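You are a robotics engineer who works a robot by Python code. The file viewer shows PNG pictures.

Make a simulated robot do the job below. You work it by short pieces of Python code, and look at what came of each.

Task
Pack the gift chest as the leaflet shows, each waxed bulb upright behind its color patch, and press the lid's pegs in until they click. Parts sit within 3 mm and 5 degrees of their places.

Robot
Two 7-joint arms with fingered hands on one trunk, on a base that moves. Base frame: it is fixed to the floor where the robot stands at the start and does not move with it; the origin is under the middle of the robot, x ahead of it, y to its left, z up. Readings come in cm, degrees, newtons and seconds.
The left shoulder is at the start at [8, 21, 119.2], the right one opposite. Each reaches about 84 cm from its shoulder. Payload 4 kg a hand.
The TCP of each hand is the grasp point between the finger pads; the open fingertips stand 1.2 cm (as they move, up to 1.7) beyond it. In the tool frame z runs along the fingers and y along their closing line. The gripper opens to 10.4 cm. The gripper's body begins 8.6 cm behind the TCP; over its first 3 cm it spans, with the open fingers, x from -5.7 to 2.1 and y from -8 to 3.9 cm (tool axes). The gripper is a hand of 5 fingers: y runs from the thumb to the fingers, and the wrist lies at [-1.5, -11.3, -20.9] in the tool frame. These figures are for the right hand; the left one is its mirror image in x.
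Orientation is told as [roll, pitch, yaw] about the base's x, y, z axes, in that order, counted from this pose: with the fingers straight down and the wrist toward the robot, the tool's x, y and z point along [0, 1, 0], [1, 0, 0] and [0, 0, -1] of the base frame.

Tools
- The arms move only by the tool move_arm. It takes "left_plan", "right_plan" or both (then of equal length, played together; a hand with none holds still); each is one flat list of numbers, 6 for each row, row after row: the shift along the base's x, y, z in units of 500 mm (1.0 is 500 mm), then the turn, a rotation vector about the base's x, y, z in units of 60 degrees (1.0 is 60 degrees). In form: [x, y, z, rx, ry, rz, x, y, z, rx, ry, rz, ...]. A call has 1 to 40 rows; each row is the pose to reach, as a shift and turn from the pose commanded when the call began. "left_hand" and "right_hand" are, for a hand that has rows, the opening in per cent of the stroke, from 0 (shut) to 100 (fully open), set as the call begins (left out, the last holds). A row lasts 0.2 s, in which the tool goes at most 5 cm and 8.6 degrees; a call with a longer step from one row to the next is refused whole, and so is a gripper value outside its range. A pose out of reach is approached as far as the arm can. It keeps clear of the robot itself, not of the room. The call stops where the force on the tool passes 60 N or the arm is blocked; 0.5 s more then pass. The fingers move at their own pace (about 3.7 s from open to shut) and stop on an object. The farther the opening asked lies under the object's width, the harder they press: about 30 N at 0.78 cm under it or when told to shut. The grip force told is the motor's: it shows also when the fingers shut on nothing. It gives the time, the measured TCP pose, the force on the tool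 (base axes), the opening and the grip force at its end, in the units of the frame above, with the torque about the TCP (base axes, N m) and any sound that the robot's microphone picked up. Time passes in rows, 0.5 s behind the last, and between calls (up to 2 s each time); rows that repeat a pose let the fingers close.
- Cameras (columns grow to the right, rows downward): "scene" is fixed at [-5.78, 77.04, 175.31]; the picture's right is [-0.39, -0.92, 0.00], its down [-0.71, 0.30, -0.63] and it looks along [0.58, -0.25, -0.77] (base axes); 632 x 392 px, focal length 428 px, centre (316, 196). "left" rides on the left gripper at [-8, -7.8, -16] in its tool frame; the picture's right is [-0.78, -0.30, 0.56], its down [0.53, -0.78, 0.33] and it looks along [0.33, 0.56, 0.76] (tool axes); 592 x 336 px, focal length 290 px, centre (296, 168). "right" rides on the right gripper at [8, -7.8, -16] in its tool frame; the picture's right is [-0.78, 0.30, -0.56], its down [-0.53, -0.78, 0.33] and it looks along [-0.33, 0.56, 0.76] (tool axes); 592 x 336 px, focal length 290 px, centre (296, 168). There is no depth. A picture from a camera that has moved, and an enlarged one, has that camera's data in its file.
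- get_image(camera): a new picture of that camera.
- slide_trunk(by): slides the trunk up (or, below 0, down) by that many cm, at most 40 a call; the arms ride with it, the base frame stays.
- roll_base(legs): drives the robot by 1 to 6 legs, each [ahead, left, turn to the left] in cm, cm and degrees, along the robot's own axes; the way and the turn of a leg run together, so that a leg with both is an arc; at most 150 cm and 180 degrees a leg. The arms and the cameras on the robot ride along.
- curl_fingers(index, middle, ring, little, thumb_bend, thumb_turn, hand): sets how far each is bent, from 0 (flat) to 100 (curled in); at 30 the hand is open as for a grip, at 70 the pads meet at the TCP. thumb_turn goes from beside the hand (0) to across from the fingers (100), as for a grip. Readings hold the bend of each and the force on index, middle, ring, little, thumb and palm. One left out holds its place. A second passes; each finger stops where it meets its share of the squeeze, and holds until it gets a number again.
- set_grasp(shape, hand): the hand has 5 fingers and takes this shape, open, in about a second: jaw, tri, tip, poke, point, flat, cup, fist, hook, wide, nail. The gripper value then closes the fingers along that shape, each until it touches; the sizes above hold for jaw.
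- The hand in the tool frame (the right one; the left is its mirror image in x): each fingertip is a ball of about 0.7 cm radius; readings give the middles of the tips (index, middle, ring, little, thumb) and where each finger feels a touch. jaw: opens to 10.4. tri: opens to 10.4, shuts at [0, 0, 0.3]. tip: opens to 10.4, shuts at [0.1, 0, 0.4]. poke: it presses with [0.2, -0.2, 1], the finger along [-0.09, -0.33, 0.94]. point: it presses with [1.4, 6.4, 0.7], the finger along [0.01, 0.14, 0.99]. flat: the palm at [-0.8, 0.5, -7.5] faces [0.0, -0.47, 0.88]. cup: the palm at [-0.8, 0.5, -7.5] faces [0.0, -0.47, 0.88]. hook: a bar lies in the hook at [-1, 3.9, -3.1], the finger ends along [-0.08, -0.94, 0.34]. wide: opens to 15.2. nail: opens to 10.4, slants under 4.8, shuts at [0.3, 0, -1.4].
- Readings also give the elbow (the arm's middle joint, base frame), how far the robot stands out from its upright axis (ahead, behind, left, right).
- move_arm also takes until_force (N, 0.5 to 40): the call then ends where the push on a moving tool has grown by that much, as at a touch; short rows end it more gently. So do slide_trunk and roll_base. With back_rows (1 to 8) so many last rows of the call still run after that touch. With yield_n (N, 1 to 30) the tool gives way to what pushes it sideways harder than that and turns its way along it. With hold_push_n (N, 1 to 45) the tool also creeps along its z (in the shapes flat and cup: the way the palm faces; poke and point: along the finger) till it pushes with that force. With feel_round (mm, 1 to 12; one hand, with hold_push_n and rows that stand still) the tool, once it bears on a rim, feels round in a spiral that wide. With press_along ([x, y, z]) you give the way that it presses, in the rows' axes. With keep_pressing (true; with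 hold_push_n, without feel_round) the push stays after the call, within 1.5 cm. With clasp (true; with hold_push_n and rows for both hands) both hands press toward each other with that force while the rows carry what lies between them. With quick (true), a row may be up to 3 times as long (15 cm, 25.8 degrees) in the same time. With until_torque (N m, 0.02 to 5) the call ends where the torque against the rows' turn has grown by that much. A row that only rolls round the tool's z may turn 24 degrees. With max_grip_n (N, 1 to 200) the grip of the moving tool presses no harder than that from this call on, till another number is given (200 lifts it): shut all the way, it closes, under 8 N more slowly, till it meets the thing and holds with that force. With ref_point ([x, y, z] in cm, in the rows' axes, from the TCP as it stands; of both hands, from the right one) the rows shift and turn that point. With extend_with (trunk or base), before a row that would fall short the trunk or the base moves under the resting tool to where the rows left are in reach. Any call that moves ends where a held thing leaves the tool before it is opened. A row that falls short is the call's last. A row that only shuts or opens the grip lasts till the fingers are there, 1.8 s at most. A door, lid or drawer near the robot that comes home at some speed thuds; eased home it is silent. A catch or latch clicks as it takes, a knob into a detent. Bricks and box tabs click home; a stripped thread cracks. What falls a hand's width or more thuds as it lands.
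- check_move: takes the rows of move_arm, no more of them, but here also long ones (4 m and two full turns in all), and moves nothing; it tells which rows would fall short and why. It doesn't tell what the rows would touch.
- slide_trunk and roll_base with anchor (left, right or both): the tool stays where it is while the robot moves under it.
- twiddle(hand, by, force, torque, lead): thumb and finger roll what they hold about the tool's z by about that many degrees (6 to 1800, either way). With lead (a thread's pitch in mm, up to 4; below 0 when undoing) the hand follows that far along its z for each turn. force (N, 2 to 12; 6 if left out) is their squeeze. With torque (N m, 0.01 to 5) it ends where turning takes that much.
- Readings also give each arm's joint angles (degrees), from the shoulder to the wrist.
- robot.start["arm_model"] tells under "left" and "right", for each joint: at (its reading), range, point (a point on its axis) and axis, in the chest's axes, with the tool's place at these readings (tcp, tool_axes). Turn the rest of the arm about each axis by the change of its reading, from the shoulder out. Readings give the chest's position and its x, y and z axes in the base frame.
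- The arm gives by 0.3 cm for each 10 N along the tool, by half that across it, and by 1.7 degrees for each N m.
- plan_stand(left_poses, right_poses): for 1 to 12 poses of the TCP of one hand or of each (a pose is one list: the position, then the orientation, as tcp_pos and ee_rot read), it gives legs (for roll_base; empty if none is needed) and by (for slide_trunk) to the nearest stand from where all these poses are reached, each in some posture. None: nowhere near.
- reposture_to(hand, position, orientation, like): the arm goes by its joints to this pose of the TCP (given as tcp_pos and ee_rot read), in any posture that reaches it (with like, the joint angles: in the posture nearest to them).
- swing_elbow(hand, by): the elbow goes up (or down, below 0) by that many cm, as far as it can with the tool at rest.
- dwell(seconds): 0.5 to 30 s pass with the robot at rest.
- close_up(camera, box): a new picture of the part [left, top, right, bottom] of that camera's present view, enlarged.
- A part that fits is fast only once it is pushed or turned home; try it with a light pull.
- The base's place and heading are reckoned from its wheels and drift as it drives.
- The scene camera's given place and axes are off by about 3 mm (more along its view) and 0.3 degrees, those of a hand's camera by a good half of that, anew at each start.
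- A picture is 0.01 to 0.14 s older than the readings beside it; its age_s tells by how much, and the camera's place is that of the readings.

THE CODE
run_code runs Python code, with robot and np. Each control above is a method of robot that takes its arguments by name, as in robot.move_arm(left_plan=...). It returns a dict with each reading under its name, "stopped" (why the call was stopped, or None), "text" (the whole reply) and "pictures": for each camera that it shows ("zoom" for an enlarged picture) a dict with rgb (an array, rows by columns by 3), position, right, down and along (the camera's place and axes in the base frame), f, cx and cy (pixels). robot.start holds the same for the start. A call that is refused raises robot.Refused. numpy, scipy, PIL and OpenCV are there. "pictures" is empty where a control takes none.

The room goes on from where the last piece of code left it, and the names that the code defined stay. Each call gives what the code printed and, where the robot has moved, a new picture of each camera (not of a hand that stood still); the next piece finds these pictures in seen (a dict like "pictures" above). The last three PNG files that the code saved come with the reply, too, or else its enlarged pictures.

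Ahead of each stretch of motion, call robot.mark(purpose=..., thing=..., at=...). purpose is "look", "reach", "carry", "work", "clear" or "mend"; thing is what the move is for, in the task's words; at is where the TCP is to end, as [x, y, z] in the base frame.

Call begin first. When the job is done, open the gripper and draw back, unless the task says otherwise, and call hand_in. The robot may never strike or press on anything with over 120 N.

Request:
begin()

```text
The code runs in /workdir/runs/start0.
t: 0.0
left_tcp_pos: [33.46, 40.09, 110.53]
left_ee_rot: [-0.1, 0.0, -0.1]
left_ft_force: [-0.4, -0.5, -0.1]
left_moment: [0.0, -0.04, 0.0]
left_finger_gap: 10.33
left_finger_force: 0.1
left_shape: jaw
left_bend: [30.0, 30.0, 30.0, 30.0, 30.0, 97.0]
left_finger forces: [0.1, 0.0, 0.1, 0.0, 0.0, 0.0]
left_fingertips: [[-0.56, 5.88, 0.24], [1.11, 5.91, 0.4], [2.79, 5.93, 0.0], [4.26, 5.77, -1.87], [-0.05, -6.02, 0.21]]
left_joint angles: [-92.2, -66.5, 146.5, 117.7, 79.1, -113.4, 9.5]
left_elbow: [7.88, 47.97, 105.82]
right_tcp_pos: [49.24, 2.83, 108.52]
right_ee_rot: [-0.2, 0.0, 0.1]
right_ft_force: [-0.5, 0.4, -0.2]
right_moment: [0.0, -0.03, -0.01]
right_finger_gap: 10.36
right_finger_force: 0.0
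right_shape: jaw
right_bend: [30.0, 30.0, 30.0, 30.0, 30.0, 97.0]
right_finger forces: [0.0, 0.1, 0.0, 0.1, 0.0, 0.0]
right_fingertips: [[0.6, 5.85, 0.32], [-1.13, 5.88, 0.41], [-2.81, 5.89, 0.03], [-4.32, 5.79, -1.91], [-0.03, -5.9, 0.16]]
right_joint angles: [-44.4, 59.7, 10.2, 92.9, -33.4, -115.3, 12.1]
right_elbow: [25.53, -3.41, 102.35]
trunk travel left (down, up): [-56.7, 27.3]
robot x, y, heading: [-0.11, -0.25, -0.1]
stands out: [56.9, 27.0, 54.6, 29.9]
chest position: [0.28, 0.26, 119.22]
chest axes: [[1.0, 0.0, -0.0019], [0.0, 1.0, -0.0018], [0.0019, 0.0018, 1.0]]
at 0 s; pictures: scene, right, left
```

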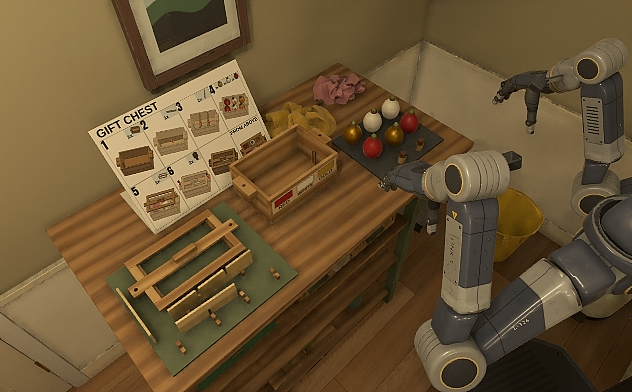

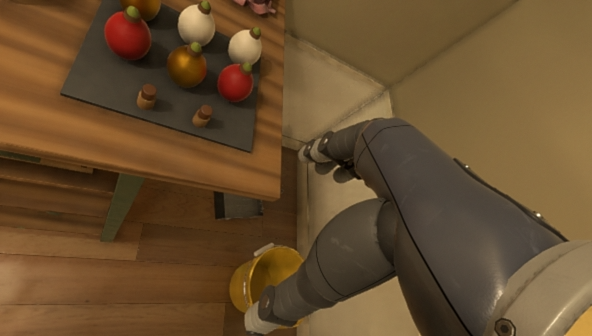

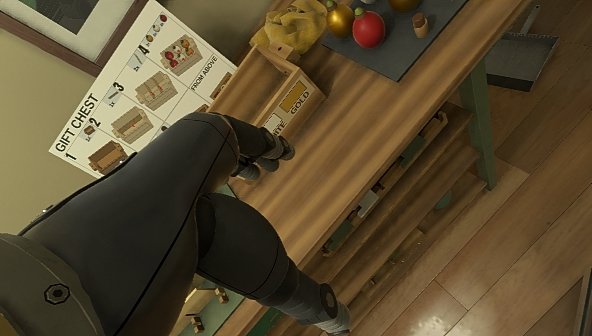

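```python
from PIL import Image
import os
def save(p,name):
    Image.fromarray(np.asarray(p['rgb']).astype('uint8')).save(name)
def zoom(cam,box,name=None):
    r=robot.close_up(camera=cam,box=box)
    p=r['pictures']['zoom']
    if name: save(p,name)
    return p
z1=zoom('scene',[80,50,280,240],'z1.png')
print(z1['rgb'].shape,{k:v for k,v in z1.items() if k!='rgb'})
z2=zoom('scene',[95,110,200,185],'z2.png')
z3=zoom('scene',[170,60,275,145],'z3.png')
print(robot.start.keys())
print(robot.start['arm_model'])
```

```text
(392, 632, 3) {'position': array([ -5.78,  77.04, 175.31]), 'right': array([-0.3892, -0.9212,  0.    ]), 'down': array([-0.7138,  0.3016, -0.632 ]), 'along': array([ 0.5822, -0.246 , -0.7749]), 'f': 882.9, 'cx': 596.6, 'cy': 301.2, 'age_s': 0.127}
dict_keys(['stopped', 'text', 't', 'left_tcp_pos', 'left_ee_rot', 'left_ft_force', 'left_moment', 'left_finger_gap', 'left_finger_force', 'left_shape', 'left_bend', 'left_finger forces', 'left_fingertips', 'left_joint angles', 'left_elbow', 'right_tcp_pos', 'right_ee_rot', 'right_ft_force', 'right_moment', 'right_finger_gap', 'right_finger_force', 'right_shape', 'right_bend', 'right_finger forces', 'right_fingertips', 'right_joint angles', 'right_elbow', 'trunk travel left (down, up)', 'robot x, y, heading', 'stands out', 'chest position', 'chest axes', 'pictures', 'arm_model'])
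{'left': {'at': [-92.18, -66.52, 146.45, 117.74, 79.05, -113.41, 9.54], 'range': [[-107.0, 107.0], [-66.0, 124.0], [-147.0, 147.0], [2.0, 147.0], [-164.0, 164.0], [-115.0, 115.0], [-172.0, 172.0]], 'point': [[7.75, 20.77, 7.06], [7.77, 20.79, 0.06], [8.09, 29.04, -3.51], [7.71, 47.69, -13.37], [11.75, 44.3, -5.1], [21.58, 41.18, 12.5], [25.81, 41.19, 6.92]], 'axis': [[-0.0019, -0.0018, 1.0], [-0.9993, 0.038, -0.0019], [-0.0356, -0.9173, 0.3967], [0.8255, -0.2507, -0.5057], [-0.482, 0.1531, -0.8627], [-0.1316, -0.9861, -0.1015], [-0.6034, -0.0015, 0.7974]], 'slides': [False, False, False, False, False, False, False], 'tcp': [32.97, 39.72, -8.4], 'tool_axes': [[-0.0005, 1.0, 0.0015], [1.0, 0.0005, 0.002], [0.002, 0.0015, -1.0]]}, 'right': {'at': [-44.36, 59.67, 10.22, 92.86, -33.45, -115.29, 12.13], 'range': [[-107.0, 107.0], [-66.0, 124.0], [-147.0, 147.0], [2.0, 147.0], [-164.0, 164.0], [-115.0, 115.0], [-172.0, 172.0]], 'point': [[7.75, -21.22, 6.99], [7.77, -21.21, -0.01], [13.33, -15.77, -4.54], [25.36, -3.52, -16.79], [28.36, -2.94, -7.48], [37.46, 0.91, 10.37], [41.69, 0.92, 4.79]], 'axis': [[0.0019, 0.0018, -1.0], [0.6991, -0.715, 0.0001], [0.6181, 0.6044, -0.5027], [0.6243, -0.766, -0.1533], [0.4463, 0.1887, 0.8748], [0.1675, -0.9779, 0.1254], [0.6041, 0.0012, -0.7969]], 'slides': [False, False, False, False, False, False, False], 'tcp': [48.87, 2.44, -10.52], 'tool_axes': [[0.0, 1.0, 0.0016], [1.0, 0.0, 0.0029], [0.0029, 0.0016, -1.0]]}}
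at 0 s; pictures: z1.png, z2.png, z3.png
```

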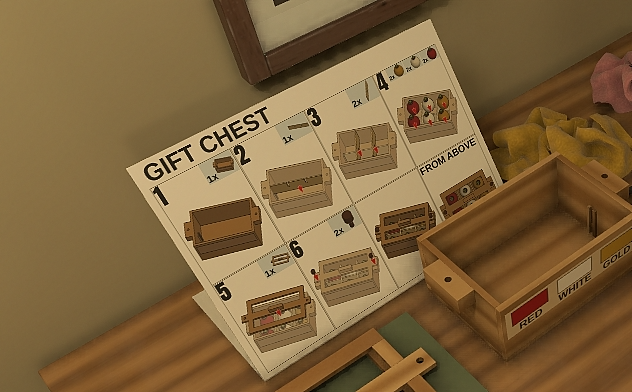

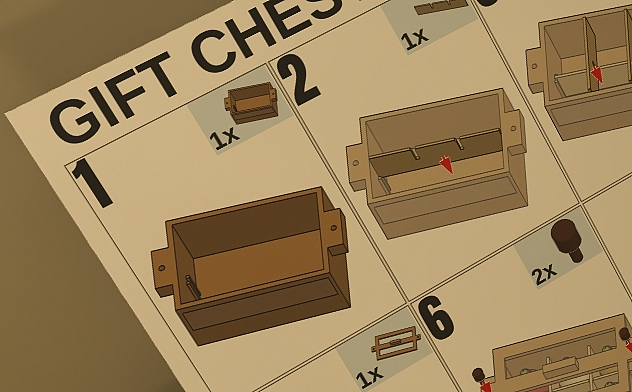

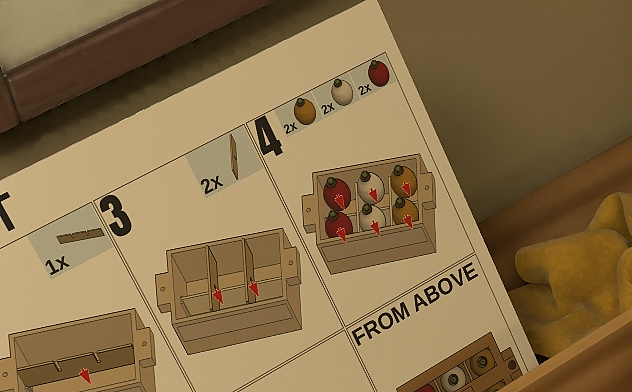

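```python
z4=zoom('scene',[130,160,220,230],'z4.png')
z5=zoom('scene',[200,115,290,185],'z5.png')
z6=zoom('scene',[95,195,305,385],'z6.png')
```

```text
at 0 s; pictures: z4.png, z5.png, z6.png
```

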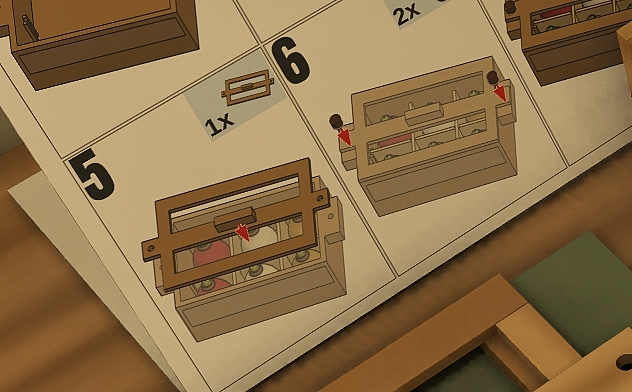

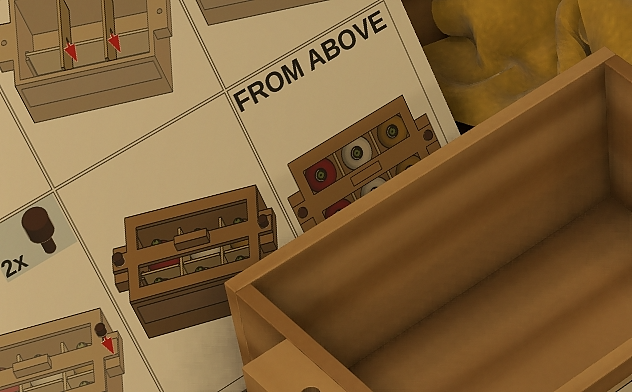

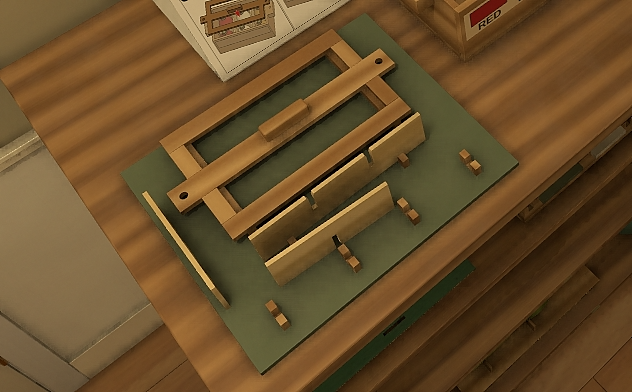

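```python
z7=zoom('scene',[155,245,270,340],'z7.png')
z8=zoom('scene',[100,270,200,360],'z8.png')
z9=zoom('scene',[220,115,350,230],'z9.png')
```

```text
at 0 s; pictures: z7.png, z8.png, z9.png
```

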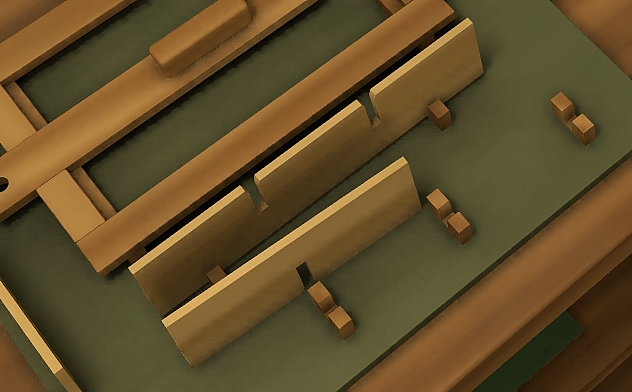

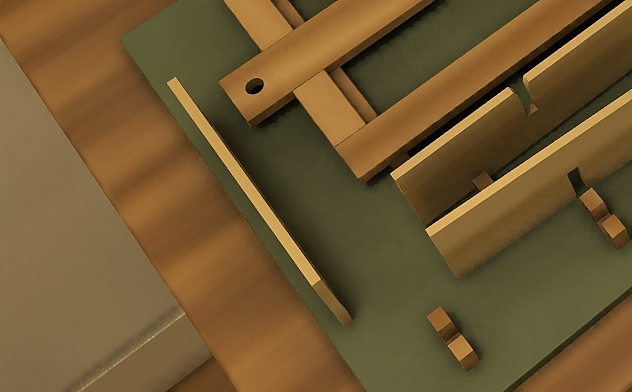

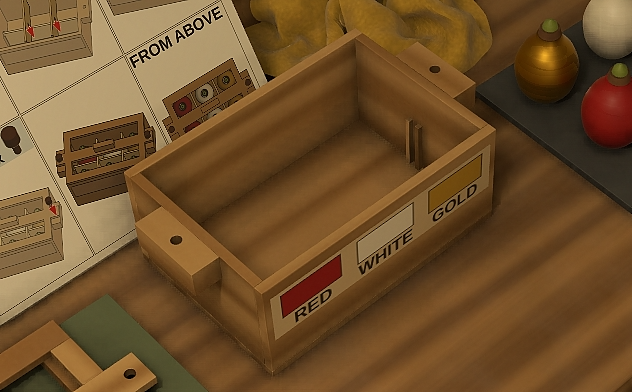

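```python
z10=zoom('scene',[330,90,450,180],'z10.png')
z11=zoom('right',[60,0,290,160],'z11.png')
z12=zoom('left',[180,0,460,170],'z12.png')
```

```text
at 0 s; pictures: z10.png, z11.png, z12.png
```

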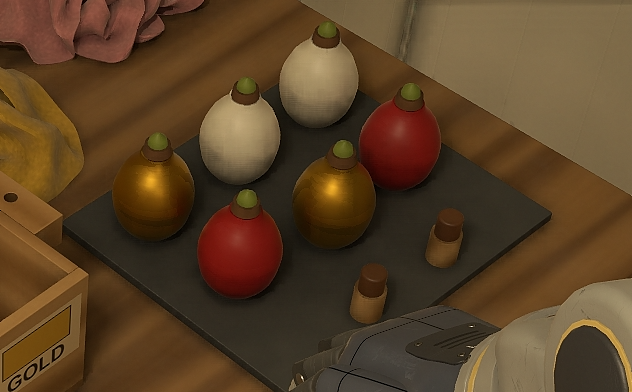

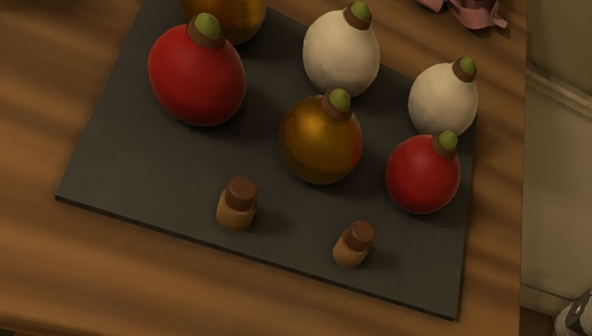

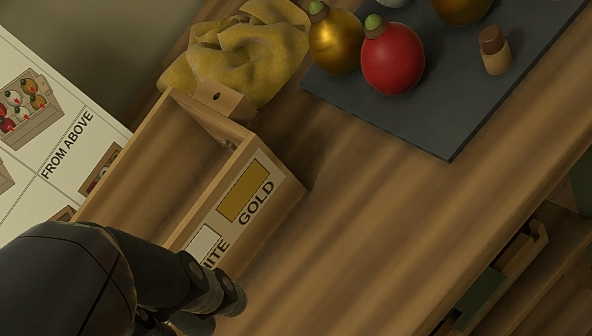

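```python
np.set_printoptions(precision=2,suppress=True,linewidth=150)
def ray(p,u,v):
    d=np.array(p['along'])+np.array(p['right'])*(u-p['cx'])/p['f']+np.array(p['down'])*(v-p['cy'])/p['f']
    return np.array(p['position'],float),d/np.linalg.norm(d)
def onz(p,u,v,z):
    o,d=ray(p,u,v); return o+d*(z-o[2])/d[2]
def tri(*obs):
    A=np.zeros((3,3));b=np.zeros(3);rs=[]
    for p,u,v in obs:
        o,d=ray(p,u,v);M=np.eye(3)-np.outer(d,d);A+=M;b+=M@o;rs.append((o,M))
    x=np.linalg.solve(A,b)
    return x,np.array([np.linalg.norm(M@(x-o)) for o,M in rs])
def proj(p,X):
    d=np.array(X,float)-np.array(p['position'])
    z=d@np.array(p['along'])
    return np.stack([p['cx']+p['f']*(d@np.array(p['right']))/z,p['cy']+p['f']*(d@np.array(p['down']))/z],-1)
print('mat near-left', tri((z11,56,197),(z12,449,160)))
print('mat near-right', tri((z11,459,316),(z10,551,213)))
print('mat far-left', tri((z12,298,86),(z10,63,215)))
print('peg1 top', tri((z11,241,188),(z10,374,272),(z12,490,34)))
print('peg2 top', tri((z11,361,231),(z10,450,217)))
print('red1 tip', tri((z11,207,20),(z10,247,194),(z12,373,18)))
print('gold1 tip', tri((z10,158,137),(z12,316,5)))
print('gold2 tip', tri((z11,340,95),(z10,343,144)))
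print('red2 tip', tri((z11,450,136),(z10,411,87)))
print('white1 tip', tri((z11,360,7),(z10,246,82)))
print('white2 tip', tri((z11,468,62),(z10,327,25)))
print('chest right hole', tri((z9,434.5,69),(z12,216,96)))
print('chest near right top', tri((z9,496,129),(z12,256,134)))
print('chest far right top', tri((z9,355,30),(z12,170,87)))
print('chest near right bottom', tri((z9,491,213),(z12,308,191)))
```

```text
mat near-left (array([60.86, 27.02, 82.24]), array([0.1, 0.1]))
mat near-right (array([70.08,  1.21, 82.11]), array([0.11, 0.11]))
mat far-left (array([82.32, 34.47, 82.95]), array([0.3, 0.3]))
peg1 top (array([66.12, 18.95, 86.46]), array([0.07, 0.04, 0.03]))
peg2 top (array([68.74, 11.39, 86.42]), array([0.06, 0.06]))
red1 tip (array([72.34, 25.71, 90.69]), array([0.07, 0.07, 0.09]))
gold1 tip (array([79.97, 28.6 , 90.48]), array([0.02, 0.02]))
gold2 tip (array([74.16, 17.45, 90.67]), array([0.08, 0.08]))
red2 tip (array([77.63, 10.04, 90.65]), array([0.03, 0.03]))
white1 tip (array([82.66, 20.4 , 90.56]), array([0.06, 0.06]))
white2 tip (array([85.96, 12.06, 90.6 ]), array([0.09, 0.09]))
chest right hole (array([76.42, 41.15, 92.58]), array([0.06, 0.06]))
chest near right top (array([68.15, 39.36, 92.47]), array([0.03, 0.03]))
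chest far right top (array([83.67, 45.4 , 92.38]), array([0.04, 0.04]))
chest near right bottom (array([68.16, 39.4 , 82.48]), array([0.08, 0.08]))
at 0 s; pictures: none, as the robot has not moved
```

```python
S=robot.start['pictures']['scene']
for n,(u,v) in dict(tabNR=(474,142),tabFR=(338,63),tabFL=(47,229),tabN=(190,386),tabL=(152,391)).items():
    print(n,onz(S,u,v,81.9))
print('chest')
for n,(u,v) in dict(NR=(496,129),FR=(355,30),FL=(124,174),NL=(262,294),holeL=(176,240),holeR=(434.5,69)).items():
    print(n,onz(z9,u,v,92.45))
print('NL bottom',onz(z9,272,376,82))
print('green mat')
for n,(u,v) in dict(NR=(519,164),FR=(366,14),FL=(122,174),NL=(262,372)).items():
    print(n,onz(z6,u,v,82.3))
print('lid')
for n,(u,v) in dict(holeL=(183.5,195),holeR=(379,61)).items():
    print(n,onz(z6,u,v,85))
for n,(u,v) in dict(longR_bot=(485,70),longL_bot=(161,315),c1L_bot=(193,367),c1R_bot=(422,208)).items():
    print(n,onz(z7,u,v,82.3))
print(onz(z8,350,323,82.3))
zz1=zoom('scene',[160,275,230,335],'a1.png')
zz2=zoom('scene',[210,240,290,310],'a2.png')
zz3=zoom('scene',[105,275,175,345],'a3.png')
```

```text
tabNR [65.25 -6.84 81.9 ]
tabFR [120.83  14.53  81.9 ]
tabFL [ 81.75 117.46  81.9 ]
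tabN [27.84 91.13 81.9 ]
tabL [29.91 98.53 81.9 ]
chest
NR [68.13 39.37 92.45]
FR [83.55 45.45 92.45]
FL [74.92 68.07 92.45]
NL [59.44 62.07 92.45]
holeL [66.84 66.31 92.45]
holeR [76.47 41.13 92.45]
NL bottom [59.6  62.12 82.  ]
green mat
NR [43.01 61.08 82.3 ]
FR [72.11 71.77 82.3 ]
FL [ 59.91 104.47  82.3 ]
NL [31.12 93.71 82.3 ]
lid
holeL [52.6 97.6 85. ]
holeR [61.9  72.41 85.  ]
longR_bot [50.63 70.12 82.3 ]
longL_bot [42.8  91.19 82.3 ]
c1L_bot [39.21 90.17 82.3 ]
c1R_bot [43.38 76.19 82.3 ]
[39.05 95.66 82.3 ]
at 0 s; pictures: a1.png, a2.png, a3.png
```

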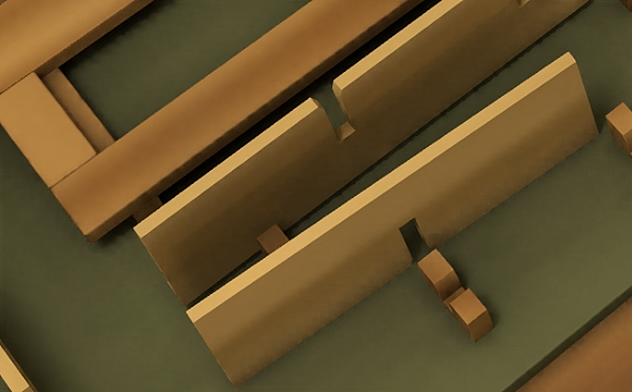

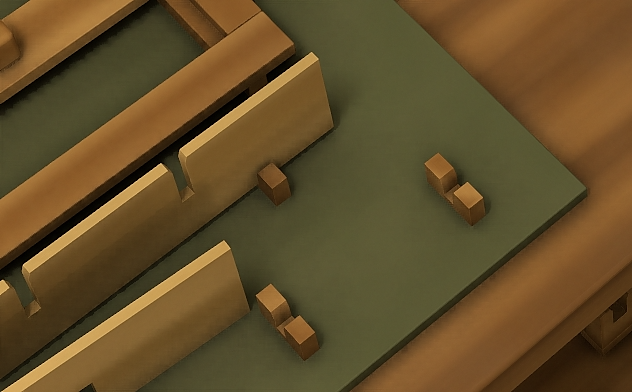

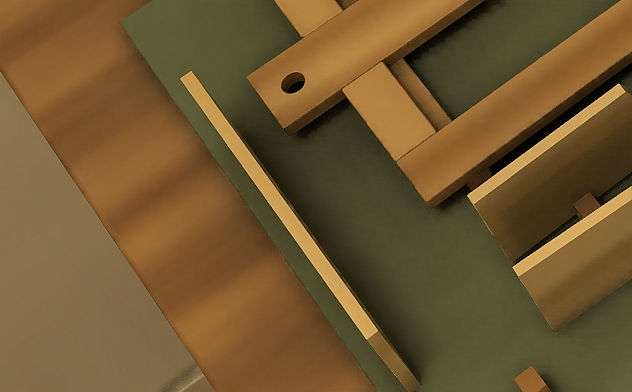

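```python
import cv2, pickle
def mosaic(cam,box,k=6):
    W,H,f0=(632,392,428) if cam=='scene' else (592,336,290)
    w,h=W/k,H/k
    l,t,r,b=box
    nx=max(1,int(np.ceil((r-l)/(w-3))));ny=max(1,int(np.ceil((b-t)/(h-3))))
    out=np.zeros((int((b-t)*k),int((r-l)*k),3),np.float32);cnt=np.zeros(out.shape[:2],np.float32)
    P=None
    for x in (np.linspace(l,r-w,nx) if nx>1 else [(l+r-w)/2]):
        for y in (np.linspace(t,b-h,ny) if ny>1 else [(t+b-h)/2]):
            x=min(max(x,0),W-w);y=min(max(y,0),H-h)
            p=robot.close_up(camera=cam,box=[float(x),float(y),float(x+w),float(y+h)])['pictures']['zoom']
            if P is None:
                P={kk:v for kk,v in p.items() if kk!='rgb'}
                P['f']=f0*k;P['cx']=(W/2-l)*k;P['cy']=(H/2-t)*k
            s=P['f']/p['f']
            # continuous coordinates: pixel i covers [i,i+1]
            M=np.array([[s,0,P['cx']-s*p['cx']+0.5*s-0.5],[0,s,P['cy']-s*p['cy']+0.5*s-0.5]])
            im=cv2.warpAffine(p['rgb'].astype(np.float32),M,out.shape[1::-1],flags=cv2.INTER_LINEAR)
            m=cv2.warpAffine(np.ones(p['rgb'].shape[:2],np.float32),M,out.shape[1::-1],flags=cv2.INTER_LINEAR)
            out+=im;cnt+=m
    P['rgb']=np.clip(out/np.maximum(cnt,1e-3)[...,None],0,255).astype(np.uint8)
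    P['cam']=cam
    return P
def show(p,name,box=None,s=1,gain=1.3,grid=0,lines=None,pts=None):
    im=p['rgb']
    if box is None: box=[0,0,im.shape[1],im.shape[0]]
    l,t,r,b=[int(x) for x in box]
    l=max(l,0);t=max(t,0)
    im=np.clip(im[t:b,l:r].astype(np.float32)*gain,0,255).astype(np.uint8)
    if s!=1: im=cv2.resize(im,None,fx=s,fy=s,interpolation=cv2.INTER_CUBIC if s>1 else cv2.INTER_AREA)
    im=np.ascontiguousarray(im)
    def T(q): return (int(round(((q[0]-l)*s-0.5)*16)),int(round(((q[1]-t)*s-0.5)*16)))
    if grid:
        for x in range((l//grid+1)*grid,r,grid):
            cv2.line(im,(int((x-l)*s),0),(int((x-l)*s),8),(255,255,255),1);cv2.putText(im,str(x),(int((x-l)*s)-12,20),0,0.35,(255,255,255),1)
            for y in range((t//grid+1)*grid,b,grid): cv2.circle(im,(int((x-l)*s),int((y-t)*s)),1,(0,255,255),-1)
        for y in range((t//grid+1)*grid,b,grid):
            cv2.line(im,(0,int((y-t)*s)),(8,int((y-t)*s)),(255,255,255),1);cv2.putText(im,str(y),(10,int((y-t)*s)+4),0,0.35,(255,255,255),1)
    for A,B in (lines if lines is not None else []):
        cv2.line(im,T(proj(p,A)),T(proj(p,B)),(0,255,255),1,cv2.LINE_AA,4)
    for A in (pts if pts is not None else []):
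        cv2.circle(im,T(proj(p,A)),32,(255,0,255),-1,cv2.LINE_AA,4)
    Image.fromarray(im).save(name)
Mchest=mosaic('scene',[222,115,350,232])
Mparts=mosaic('scene',[100,195,305,380])
Mbulb=mosaic('scene',[325,85,450,190])
Mr0=mosaic('right',[55,0,290,160],k=4)
Ml0=mosaic('left',[190,0,460,160],k=4)
show(Mchest,'m1.png',s=1.5,grid=50);show(Mparts,'m2.png',grid=100);show(Mbulb,'m3.png',s=1.5,grid=50)
```

```text
at 0 s; pictures: m1.png, m2.png, m3.png
```

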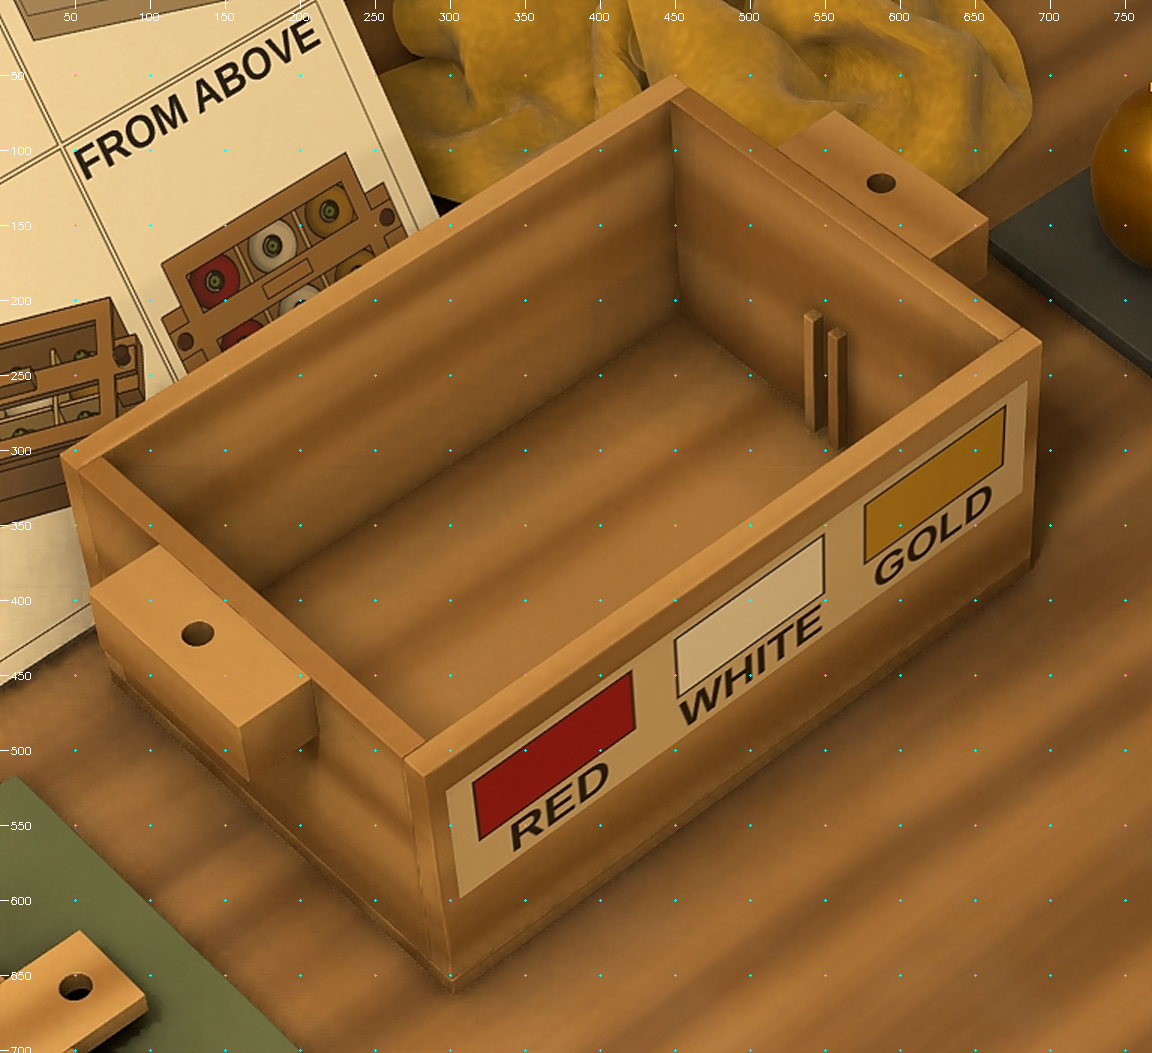

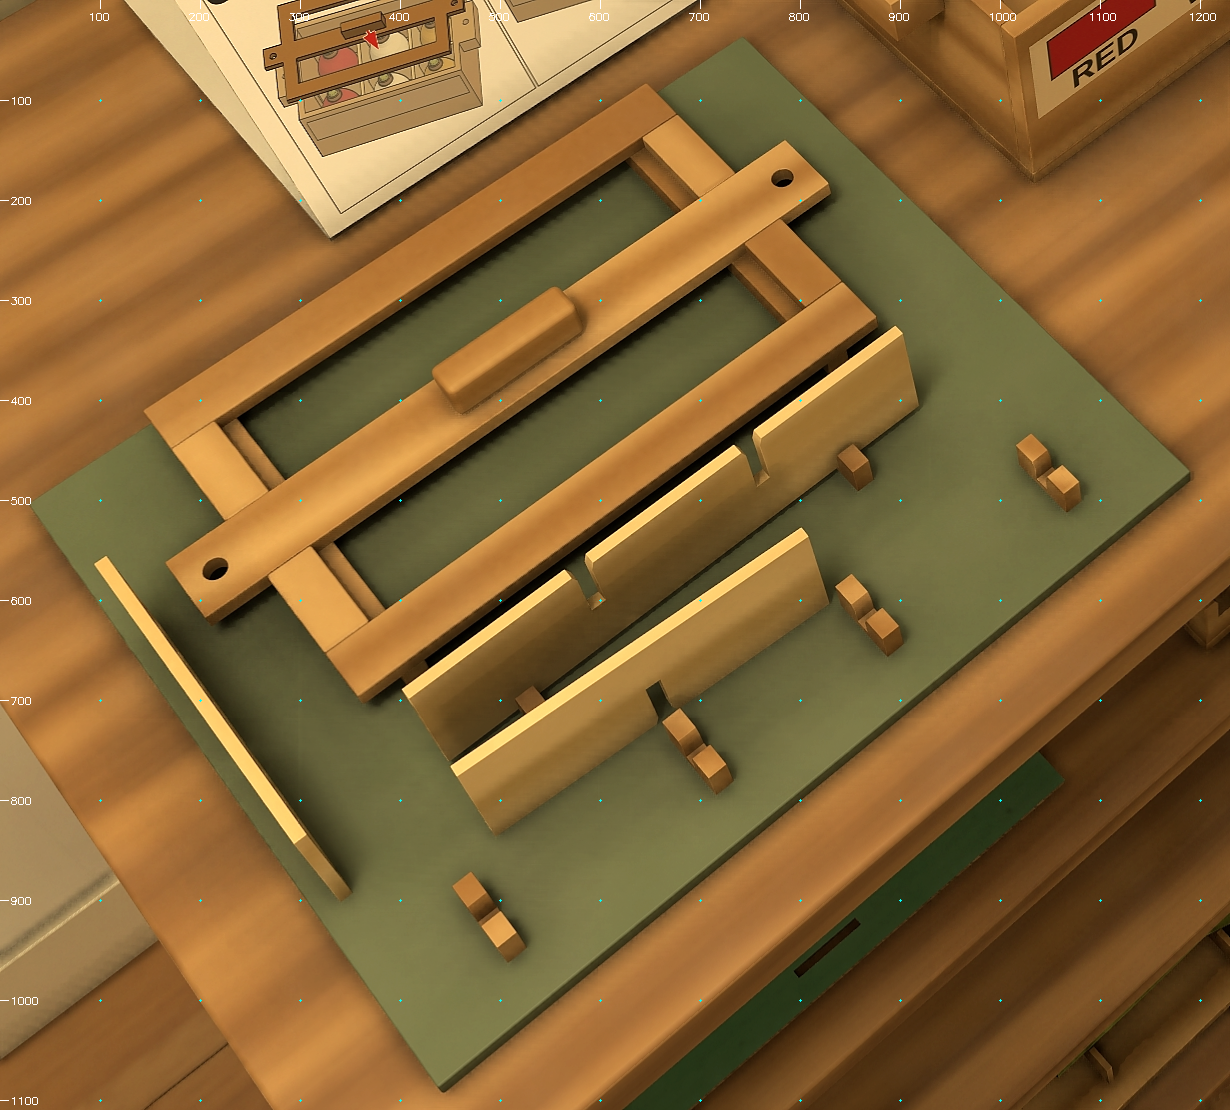

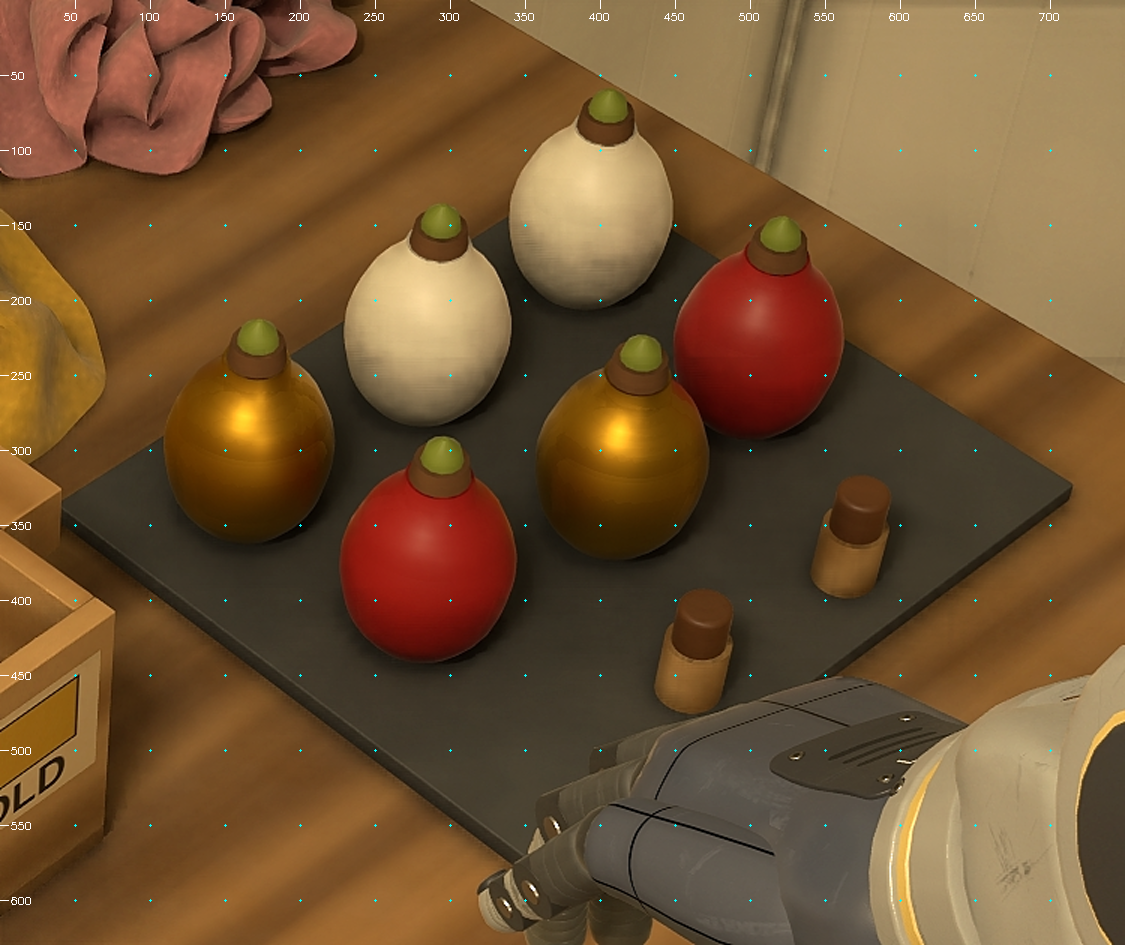

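```python
from scipy.optimize import least_squares
from scipy.spatial.transform import Rotation as Rot
def Rz(a):
    a=np.radians(a);return np.array([[np.cos(a),-np.sin(a),0],[np.sin(a),np.cos(a),0],[0,0,1]])
def fit(model,p0,obs,fixed={}):
    ks=list(p0)
    def res(x):
        P=dict(zip(ks,x));P.update(fixed);pts=model(P)
        return np.concatenate([proj(p,pts[n])-np.array(uv) for p,n,uv in obs])
    r=least_squares(res,[p0[k] for k in ks])
    P=dict(zip(ks,r.x));P.update(fixed)
    print({k:round(float(v),2) for k,v in P.items()},'rms',np.sqrt(np.mean(r.fun**2)).round(2),'max',np.abs(r.fun).max().round(2))
    return P
def place(P,loc):
    R=Rz(P['a']);o=np.array([P['x'],P['y'],P['z']])
    return {k:o+R@np.array(v,float) for k,v in loc.items()}
def chest_loc(P):
    D,L,H,w,fl,el,ew,eh,hd,g,gh,gi=[P[k] for k in 'D L H w fl el ew eh hd g gh gi'.split()]
    d={}
    for n,su,sv in (('FR',1,-1),('NR',-1,-1),('NL',-1,1),('FL',1,1)):
        d[n]=(su*D/2,sv*L/2,H);d['i'+n]=(su*(D/2-w),sv*(L/2-w),H);d['b'+n]=(su*D/2,sv*L/2,0);d['f'+n]=(su*(D/2-w),sv*(L/2-w),fl)
        d['e'+n]=(su*ew/2,sv*(L/2+el),H);d['er'+n]=(su*ew/2,sv*L/2,H);d['eb'+n]=(su*ew/2,sv*(L/2+el),H-eh)
        d['g'+n]=(su*g,sv*(L/2-w-gi),gh)
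    d['hL']=(0,hd/2,H);d['hR']=(0,-hd/2,H)
    return d
chest_model=lambda P:place(P,chest_loc(P))
co=dict(FR=(673,76),NR=(1042,343),NL=(425,777),FL=(60,455),iFR=(670,101),iNR=(1003,340),iNL=(425,745),iFL=(102,456),bNL=(454,993),bNR=(1031,573),fFR=(680,316),
 erFL=(160,545),eFL=(89,591),eNL=(240,727),erNL=(313,678),ebNL=(249,781),hL=(198,633),eFR=(835,110),eNR=(989,218),erNR=(931,259),erFR=(779,148),hR=(881,182.5),gFR=(813,314),gNR=(837,331))
cobs=[(Mchest,k,(np.array(v)+0.5)/1.5) for k,v in co.items()]
CH=fit(chest_model,dict(x=71.5,y=53.7,a=21,D=16.6,L=24.3,H=10.5,w=.8,fl=.6,el=2.6,ew=7,eh=3,hd=27,g=.5,gh=7,gi=.2),cobs,dict(z=81.8))
def plate_loc(P):
    L,H,t=P['L'],P['H'],P['t'];d={}
    for n,su,sv in (('FR',1,-1),('NR',-1,-1),('NL',-1,1),('FL',1,1)):
        d[n]=(su*t/2,sv*L/2,H);d['b'+n]=(su*t/2,sv*L/2,0)
    return d
plate_model=lambda P:place(P,plate_loc(P))
def O(p,d,s=1): return [(p,k,(np.array(v)+0.5)/s) for k,v in d.items()]
LD=fit(plate_model,dict(x=47,y=80,a=20,L=22.4,H=6,t=.5),O(Mparts,dict(FL=(402,690),NL=(408,698),FR=(895,326),NR=(902,332),bNR=(919,405),bNL=(452,762))),dict(z=82.2))
C1=fit(plate_model,dict(x=41,y=83,a=17,L=14.6,H=6,t=.5),O(Mparts,dict(FL=(451,767),NL=(457,776),FR=(801,528),NR=(807,536),bNR=(829,607),bNL=(498,835))),dict(z=82.2))
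C2=fit(plate_model,dict(x=46,y=98,a=105,L=14.6,H=6,t=.5),O(Mparts,dict(FL=(296,842),NL=(307,835),FR=(95,563),NR=(105,556),bFL=(342,900),bNL=(352,893))),dict(z=82.2))
def lid_loc(P):
    D,L,H,t,bw,bl,hd,kl,kw,kh=[P[k] for k in 'D L H t bw bl hd kl kw kh'.split()];d={}
    for n,su,sv in (('FR',1,-1),('NR',-1,-1),('NL',-1,1),('FL',1,1)):
        d[n]=(su*D/2,sv*L/2,H);d['b'+n]=(su*D/2,sv*L/2,H-t);d['e'+n]=(su*bw/2,sv*bl/2,H);d['eb'+n]=(su*bw/2,sv*bl/2,H-t)
        d['k'+n]=(su*kw/2,sv*kl/2,H+kh);d['kb'+n]=(su*kw/2,sv*kl/2,H)
    d['hL']=(0,hd/2,H);d['hR']=(0,-hd/2,H)
    return d
lid_model=lambda P:place(P,lid_loc(P))
LID=fit(lid_model,dict(x=57,y=85,a=20,D=16.6,L=24.3,H=2,t=.8,bw=3,bl=30,kl=6,kw=1.6,kh=2),O(Mparts,dict(FL=(144,411),FR=(647,84),NR=(876,317),NL=(358,696),bNL=(364,704),eFL=(166,563),eNL=(205,616),ebNL=(213,626),eFR=(785,141),eNR=(829,184),ebNR=(831,193),hL=(215,569),hR=(782,178),kFL=(430,371),kFR=(557,284),kNR=(577,305),kNL=(449,394),kbNL=(461,416),kbNR=(586,329))),dict(z=82.2,hd=CH['hd']))
```

```text
{'x': 71.73, 'y': 53.63, 'a': 20.8, 'D': 16.75, 'L': 24.36, 'H': 10.46, 'w': 0.85, 'fl': 0.75, 'el': 2.59, 'ew': 6.96, 'eh': 2.41, 'hd': 26.98, 'g': 0.55, 'gh': 6.07, 'gi': 0.34, 'z': 81.8} rms 0.8 max 1.9
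{'x': 46.78, 'y': 80.8, 'a': 20.56, 'L': 22.38, 'H': 5.75, 't': 0.43, 'z': 82.2} rms 0.83 max 2.05
{'x': 41.38, 'y': 83.26, 'a': 16.71, 'L': 14.56, 'H': 5.76, 't': 0.43, 'z': 82.2} rms 0.98 max 2.2
{'x': 45.89, 'y': 98.26, 'a': 110.69, 'L': 14.71, 'H': 5.55, 't': 0.4, 'z': 82.2} rms 0.26 max 0.46
{'x': 57.52, 'y': 85.03, 'a': 20.4, 'D': 16.75, 'L': 24.3, 'H': 2.25, 't': 0.78, 'bw': 3.12, 'bl': 29.51, 'kl': 5.99, 'kw': 1.39, 'kh': 1.91, 'z': 82.2, 'hd': 26.98} rms 0.6 max 1.39
at 0 s; pictures: none, as the robot has not moved
```

```python
AM=robot.start['arm_model']
R0=np.array([[0,1,0],[1,0,0],[0,0,-1.]]).T
def rpy2R(rpy): return Rot.from_euler('xyz',rpy,degrees=True).as_matrix()@R0
def R2rpy(R): return Rot.from_matrix(R@R0.T).as_euler('xyz',degrees=True)
def fk(h,q,full=False):
    m=AM[h];R=np.eye(3);t=np.zeros(3);pts=[]
    for i in range(7):
        a=np.array(m['axis'][i]);a=a/np.linalg.norm(a);p=np.array(m['point'][i])
        pts.append(R@p+t)
        Ri=Rot.from_rotvec(a*np.radians(q[i]-m['at'][i])).as_matrix();ti=p-Ri@p
        t=R@ti+t;R=R@Ri
    out=(R@np.array(m['tcp'])+t,R@np.array(m['tool_axes']).T)
    return out+(np.array(pts),) if full else out
def ik(h,p,R,q0,w=0.02):
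    rg=np.array(AM[h]['range']);mid=rg.mean(1);half=(rg[:,1]-rg[:,0])/2
    def res(q):
        pp,RR=fk(h,q)
        return np.concatenate([pp-p,20*Rot.from_matrix(RR@R.T).as_rotvec(),w*10*((q-mid)/half)**6])
    r=least_squares(res,np.clip(q0,rg[:,0]+1,rg[:,1]-1),bounds=(rg[:,0],rg[:,1]),max_nfev=80)
    return r.x,np.linalg.norm(r.fun[:6]),np.min(np.minimum(r.x-rg[:,0],rg[:,1]-r.x))
TA=20.8;TO=np.array([71.73,53.63,0])
def T2B(p): return TO+Rz(TA)@np.array(p,float)
def B2T(p): return Rz(-TA)@(np.array(p,float)-TO)
zb=zoom('scene',[430,250,632,392],'b1.png')
zh=zoom('scene',[480,55,585,140],'b2.png')
zl=zoom('scene',[135,178,190,225],'b3.png')
for z in (10,20,30): print(z,onz(S,520,339,z),onz(S,590,372,z))
print('bucket',onz(S,512,212,25))
print('leaflet bottom L',B2T(onz(Mparts,330,238,81.8)))
for z in (100,105,110): print(z,B2T(onz(S,88,131,z)),B2T(onz(S,235,59,z)))
```

```text
10 [ 20.72 -20.93  10.  ] [  0.51 -36.67  10.  ]
20 [ 19.12 -15.    20.  ] [  0.13 -29.79  20.  ]
30 [17.52 -9.07 30.  ] [ -0.25 -22.91  30.  ]
bucket [ 65.23 -46.57  25.  ]
leaflet bottom L [10.73 36.33 81.8 ]
100 [ 36.82  34.67 100.  ] [ 36.75 -12.58 100.  ]
105 [ 30.12  35.65 105.  ] [ 30.05  -8.47 105.  ]
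110 [ 23.41  36.63 110.  ] [ 23.35  -4.35 110.  ]
at 0 s; pictures: b1.png, b2.png, b3.png
```

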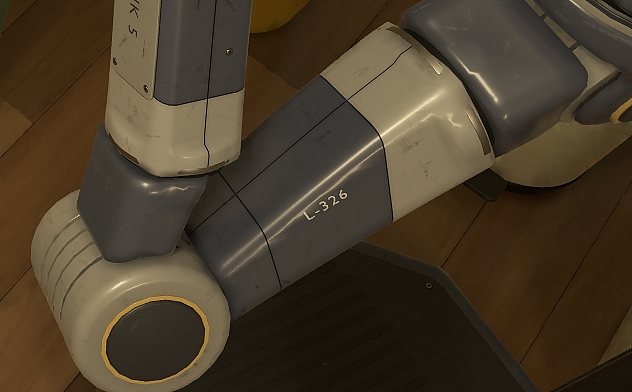

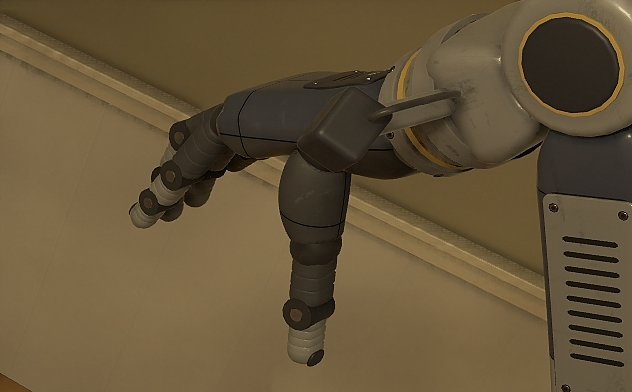

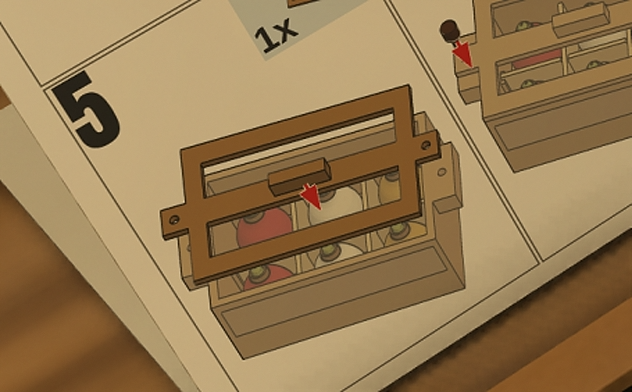

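```python
import time
Lp=[(-13.7,34.3,87,0),(-13.7,34.3,100,0),(0,0,87.2,0),(0,0,100,0),(-17.9,38.5,87,-4),(-17.9,38.5,98,-4),(-8.3,50.9,87,-90),(-8.3,50.9,98,-90),(0,-3.8,87.2,-90),(0,-3.8,100,-90),(0,3.8,100,-90),(-2.1,34.4,85.8,0)]
Rp=[(-9.3,-26.3,89.3,45),(-9.3,-26.3,101,45),(-1.5,-44,89.3,45),(-1.5,-44,101,45),(3.9,7.7,89.5,45),(3.9,7.7,101,45),(3.9,7.7,89.5,0),(3.9,0,89.5,70),(3.9,-7.7,89.5,-30),(-3.9,7.7,89.5,-30),(-17.5,-30.4,85.8,20),(0,13.5,94,30),(0,-13.5,98,20)]
def evalstand(h,poses,u0,v0,zc):
    q=np.array(AM[h]['at']) if h=='right' else np.array([-30,-40,120,90,60,-90,0.]);out=[]
    rng=np.random.default_rng(0);rg=np.array(AM[h]['range'])
    for u,v,z,y in poses:
        best=None
        for k in range(4):
            q0=q if k==0 else rng.uniform(rg[:,0]*0.7,rg[:,1]*0.7)
            qq,e,m=ik(h,np.array([u-u0,v-v0,z-zc]),rpy2R([0,0,y]),q0)
            sc=m if e<0.1 else -e
            if best is None or sc>best[0]: best=(sc,qq)
        q=best[1];out.append(best)
    return out
t0=time.time()
for u0,v0,zc in [(-59,4,119.2),(-59,4,128),(-59,4,135)]:
    for h,P in (('left',Lp),('right',Rp)):
        o=evalstand(h,P,u0,v0,zc)
        print(u0,v0,zc,h,np.array([x[0] for x in o]).round(0))
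        if zc==128:
            for p,x in zip(P,o): print('   ',p,x[1].round(0),fk(h,x[1],True)[2][3].round(0))
print(time.time()-t0)
print(robot.plan_stand(left_poses=[list(T2B(p[:3]))+[0,0,p[3]+TA] for p in Lp],right_poses=[list(T2B(p[:3]))+[0,0,p[3]+TA] for p in Rp[1:]]))
print(T2B([-59,4,0]))
for z in (0,10,20,30): print(z,onz(zb,230,335,z),onz(zb,362,243,z),onz(zb,440,268,z),onz(zb,534,391,z))
```

```text
-59 4 119.2 left [30. 29. 43. 34. 19. 26. 11.  9. 30. 36. 36. 48.]
-59 4 119.2 right [32. 37. 30. 33. 44. 37. 51. 36. 52. 38. 26. 48. 47.]
-59 4 128 left [44. 29. 50. 36. 38. 29. -1. 14. 13. 33. 42. 51.]
    (-13.7, 34.3, 87, 0) [ 46.   4. -24. 102.  15. -71. -22.] [  7.  22. -30.]
    (-13.7, 34.3, 100, 0) [ 78.  40. -71. 114.  36. -84.  12.] [ 10.  39. -23.]
    (0, 0, 87.2, 0) [-28.  37.  -4.  59. -18. -65.  35.] [ 23.  13. -25.]
    (0, 0, 100, 0) [-45.  48.  25.  70. -32. -79.  17.] [ 22.   5. -21.]
    (-17.9, 38.5, 87, -4) [  1.   2.  36. 104.  23. -77. -40.] [  7.  20. -30.]
    (-17.9, 38.5, 98, -4) [-18.  93. 115. 115. 135.  78.  66.] [36. 10.  3.]
    (-8.3, 50.9, 87, -90) [  41.   70.  -67.    2.   94.  -94. -133.] [ 28.  41. -11.]
    (-8.3, 50.9, 98, -90) [  48.   81.  -92.   16.  121. -101. -121.] [26. 44. -4.]
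    (0, -3.8, 87.2, -90) [-12.  65. -45.  15.  79. -65. -80.] [ 34.  16. -14.]
    (0, -3.8, 100, -90) [ -2.  75. -65.  35.  93. -71. -61.] [37. 22. -9.]
    (0, 3.8, 100, -90) [ 11.  74. -71.  44.  98. -73. -64.] [36. 28. -9.]
    (-2.1, 34.4, 85.8, 0) [ 56.  36. -65.  76.  28. -56.   7.] [ 16.  36. -25.]
-59 4 128 right [35. 29. 16. 32. 44. 53. 48. 34. 58. 42. 34. 57. 49.]
    (-9.3, -26.3, 89.3, 45) [  72.   67. -101.   80.  -86.   46.  136.] [ 15. -48. -11.]
    (-9.3, -26.3, 101, 45) [  65.   52.  -59.   89. -109.   84.  143.] [ 16. -43. -19.]
    (-1.5, -44, 89.3, 45) [ 49.  70. -77.  18. -70.  70.  92.] [ 25. -44. -11.]
    (-1.5, -44, 101, 45) [ 56.  78. -70.  34. 102. -78. -73.] [ 22. -46.  -7.]
    (3.9, 7.7, 89.5, 45) [  3.  58. -61.  46.  55. -49. -12.] [ 33. -24. -17.]
    (3.9, 7.7, 101, 45) [  6.  68. -61.  56.  58. -62.  -4.] [ 35. -26. -12.]
    (3.9, 7.7, 89.5, 0) [ -3.  59. -69.  50.  23. -62.  58.] [ 33. -22. -16.]
    (3.9, 0, 89.5, 70) [ 10.  63. -64.  36.  85. -59. -59.] [ 33. -28. -15.]
    (3.9, -7.7, 89.5, -30) [-48.  57.  73.  60. -70. -53.  28.] [ 23.  -1. -17.]
    (-3.9, 7.7, 89.5, -30) [-65.  50.  56.  59. -69. -69.  54.] [ 16.  -0. -20.]
    (-17.5, -30.4, 85.8, 20) [ 59.   7. -23.  97.  33. -81. -55.] [  8. -23. -30.]
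    (0, 13.5, 94, 30) [  1.  65. -76.  59.  43. -56.  32.] [ 35. -23. -13.]
    (0, -13.5, 98, 20) [ 43.  58. -72.  83.  48. -66.  13.] [ 25. -40. -16.]
-59 4 135 left [56. 34. 45. 45. 52. 34. -3. -0. -1. 26. 36. 63.]
-59 4 135 right [37. 37. -1. 25. 31. 49. 36. 18. 48. 47. 44. 49. 50.]
22.47356629371643
{'stopped': None, 'text': 'legs: None\nby: None', 'legs': None, 'by': None, 'pictures': {}}
[15.15 36.42  0.  ]
0 [17.07 -5.9   0.  ] [ 20.36 -32.56   0.  ] [ 12.84 -40.65  -0.  ] [ -5.66 -40.28   0.  ]
10 [15.76 -1.17 10.  ] [ 18.87 -26.3   10.  ] [ 11.78 -33.94  10.  ] [ -5.67 -33.58  10.  ]
20 [14.46  3.56 20.  ] [ 17.38 -20.05  20.  ] [ 10.72 -27.22  20.  ] [ -5.67 -26.89  20.  ]
30 [13.16  8.29 30.  ] [ 15.89 -13.8   30.  ] [  9.66 -20.51  30.  ] [ -5.68 -20.2   30.  ]
at 0 s; pictures: scene
```

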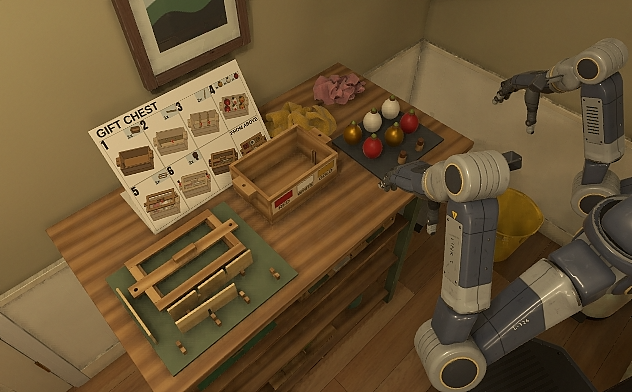

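```python
def PS(L,Rr):
    kw={}
    if L: kw['left_poses']=[[float(x) for x in T2B(p[:3])]+[0,0,p[3]+TA] for p in L]
    if Rr: kw['right_poses']=[[float(x) for x in T2B(p[:3])]+[0,0,p[3]+TA] for p in Rr]
    r=robot.plan_stand(**kw);print(r['text'].replace('\n',' | '))
    if r['legs']:
        p=np.zeros(3);a=0
        for l in r['legs']:
            p=p+Rz(a)@np.array([l[0],l[1],0]);a+=l[2]
        print('   ->',B2T(p),a)
PS(Lp,None);PS(None,Rp[1:]);PS(Lp[:6],Rp[:8]);PS(Lp[8:11],Rp[4:8]);PS([(15,0,90,-90)],[(15,0,90,90)])
for u0,v0,zc in [(-58,6,119.2),(-58,6,123)]:
    for h,P in (('left',Lp+[(-8.3,50.9,87,90),(-8.3,50.9,98,90),(0,3.8,87,90),(0,3.8,100,90)]),('right',Rp)):
        o=evalstand(h,P,u0,v0,zc)
        print(u0,v0,zc,h,np.array([x[0] for x in o]).round(0))
```

```text
legs: [[15.0, 45.0, 0.0], [0.0, 0.0, -15.0]] | by: 10.0
   -> [-56.1   12.08   0.  ] -15.0
legs: [[22.5, 22.5, 0.0], [0.0, 0.0, 60.0]] | by: 0.0
   -> [-57.08 -11.62   0.  ] 60.0
legs: [[15.0, 37.5, 0.0], [0.0, 0.0, 30.0]] | by: 0.0
   -> [-58.76   5.07   0.  ] 30.0
legs: [[15.0, 37.5, 0.0], [0.0, 0.0, 15.0]] | by: 0.0
   -> [-58.76   5.07   0.  ] 15.0
legs: None | by: None
-58 6 119.2 left [29. 28. 43. 33. 19. 24. 22. 16. 31. 37. 37. 47. 39. 43. -0.  6.]
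-58 6 119.2 right [34. 31. 27. 31. 45. 38. 40. 49. 50. 37. 27. 49. 47.]
-58 6 123 left [35. 28. 45. 38. 19. 25. 20. 16. 26. 37. 40. 50. 41. 30. -1.  6.]
-58 6 123 right [33. 28. 22. 31. 55. 49. 47. 45. 52. 38. 31. 53. 49.]
at 0 s; pictures: scene
```

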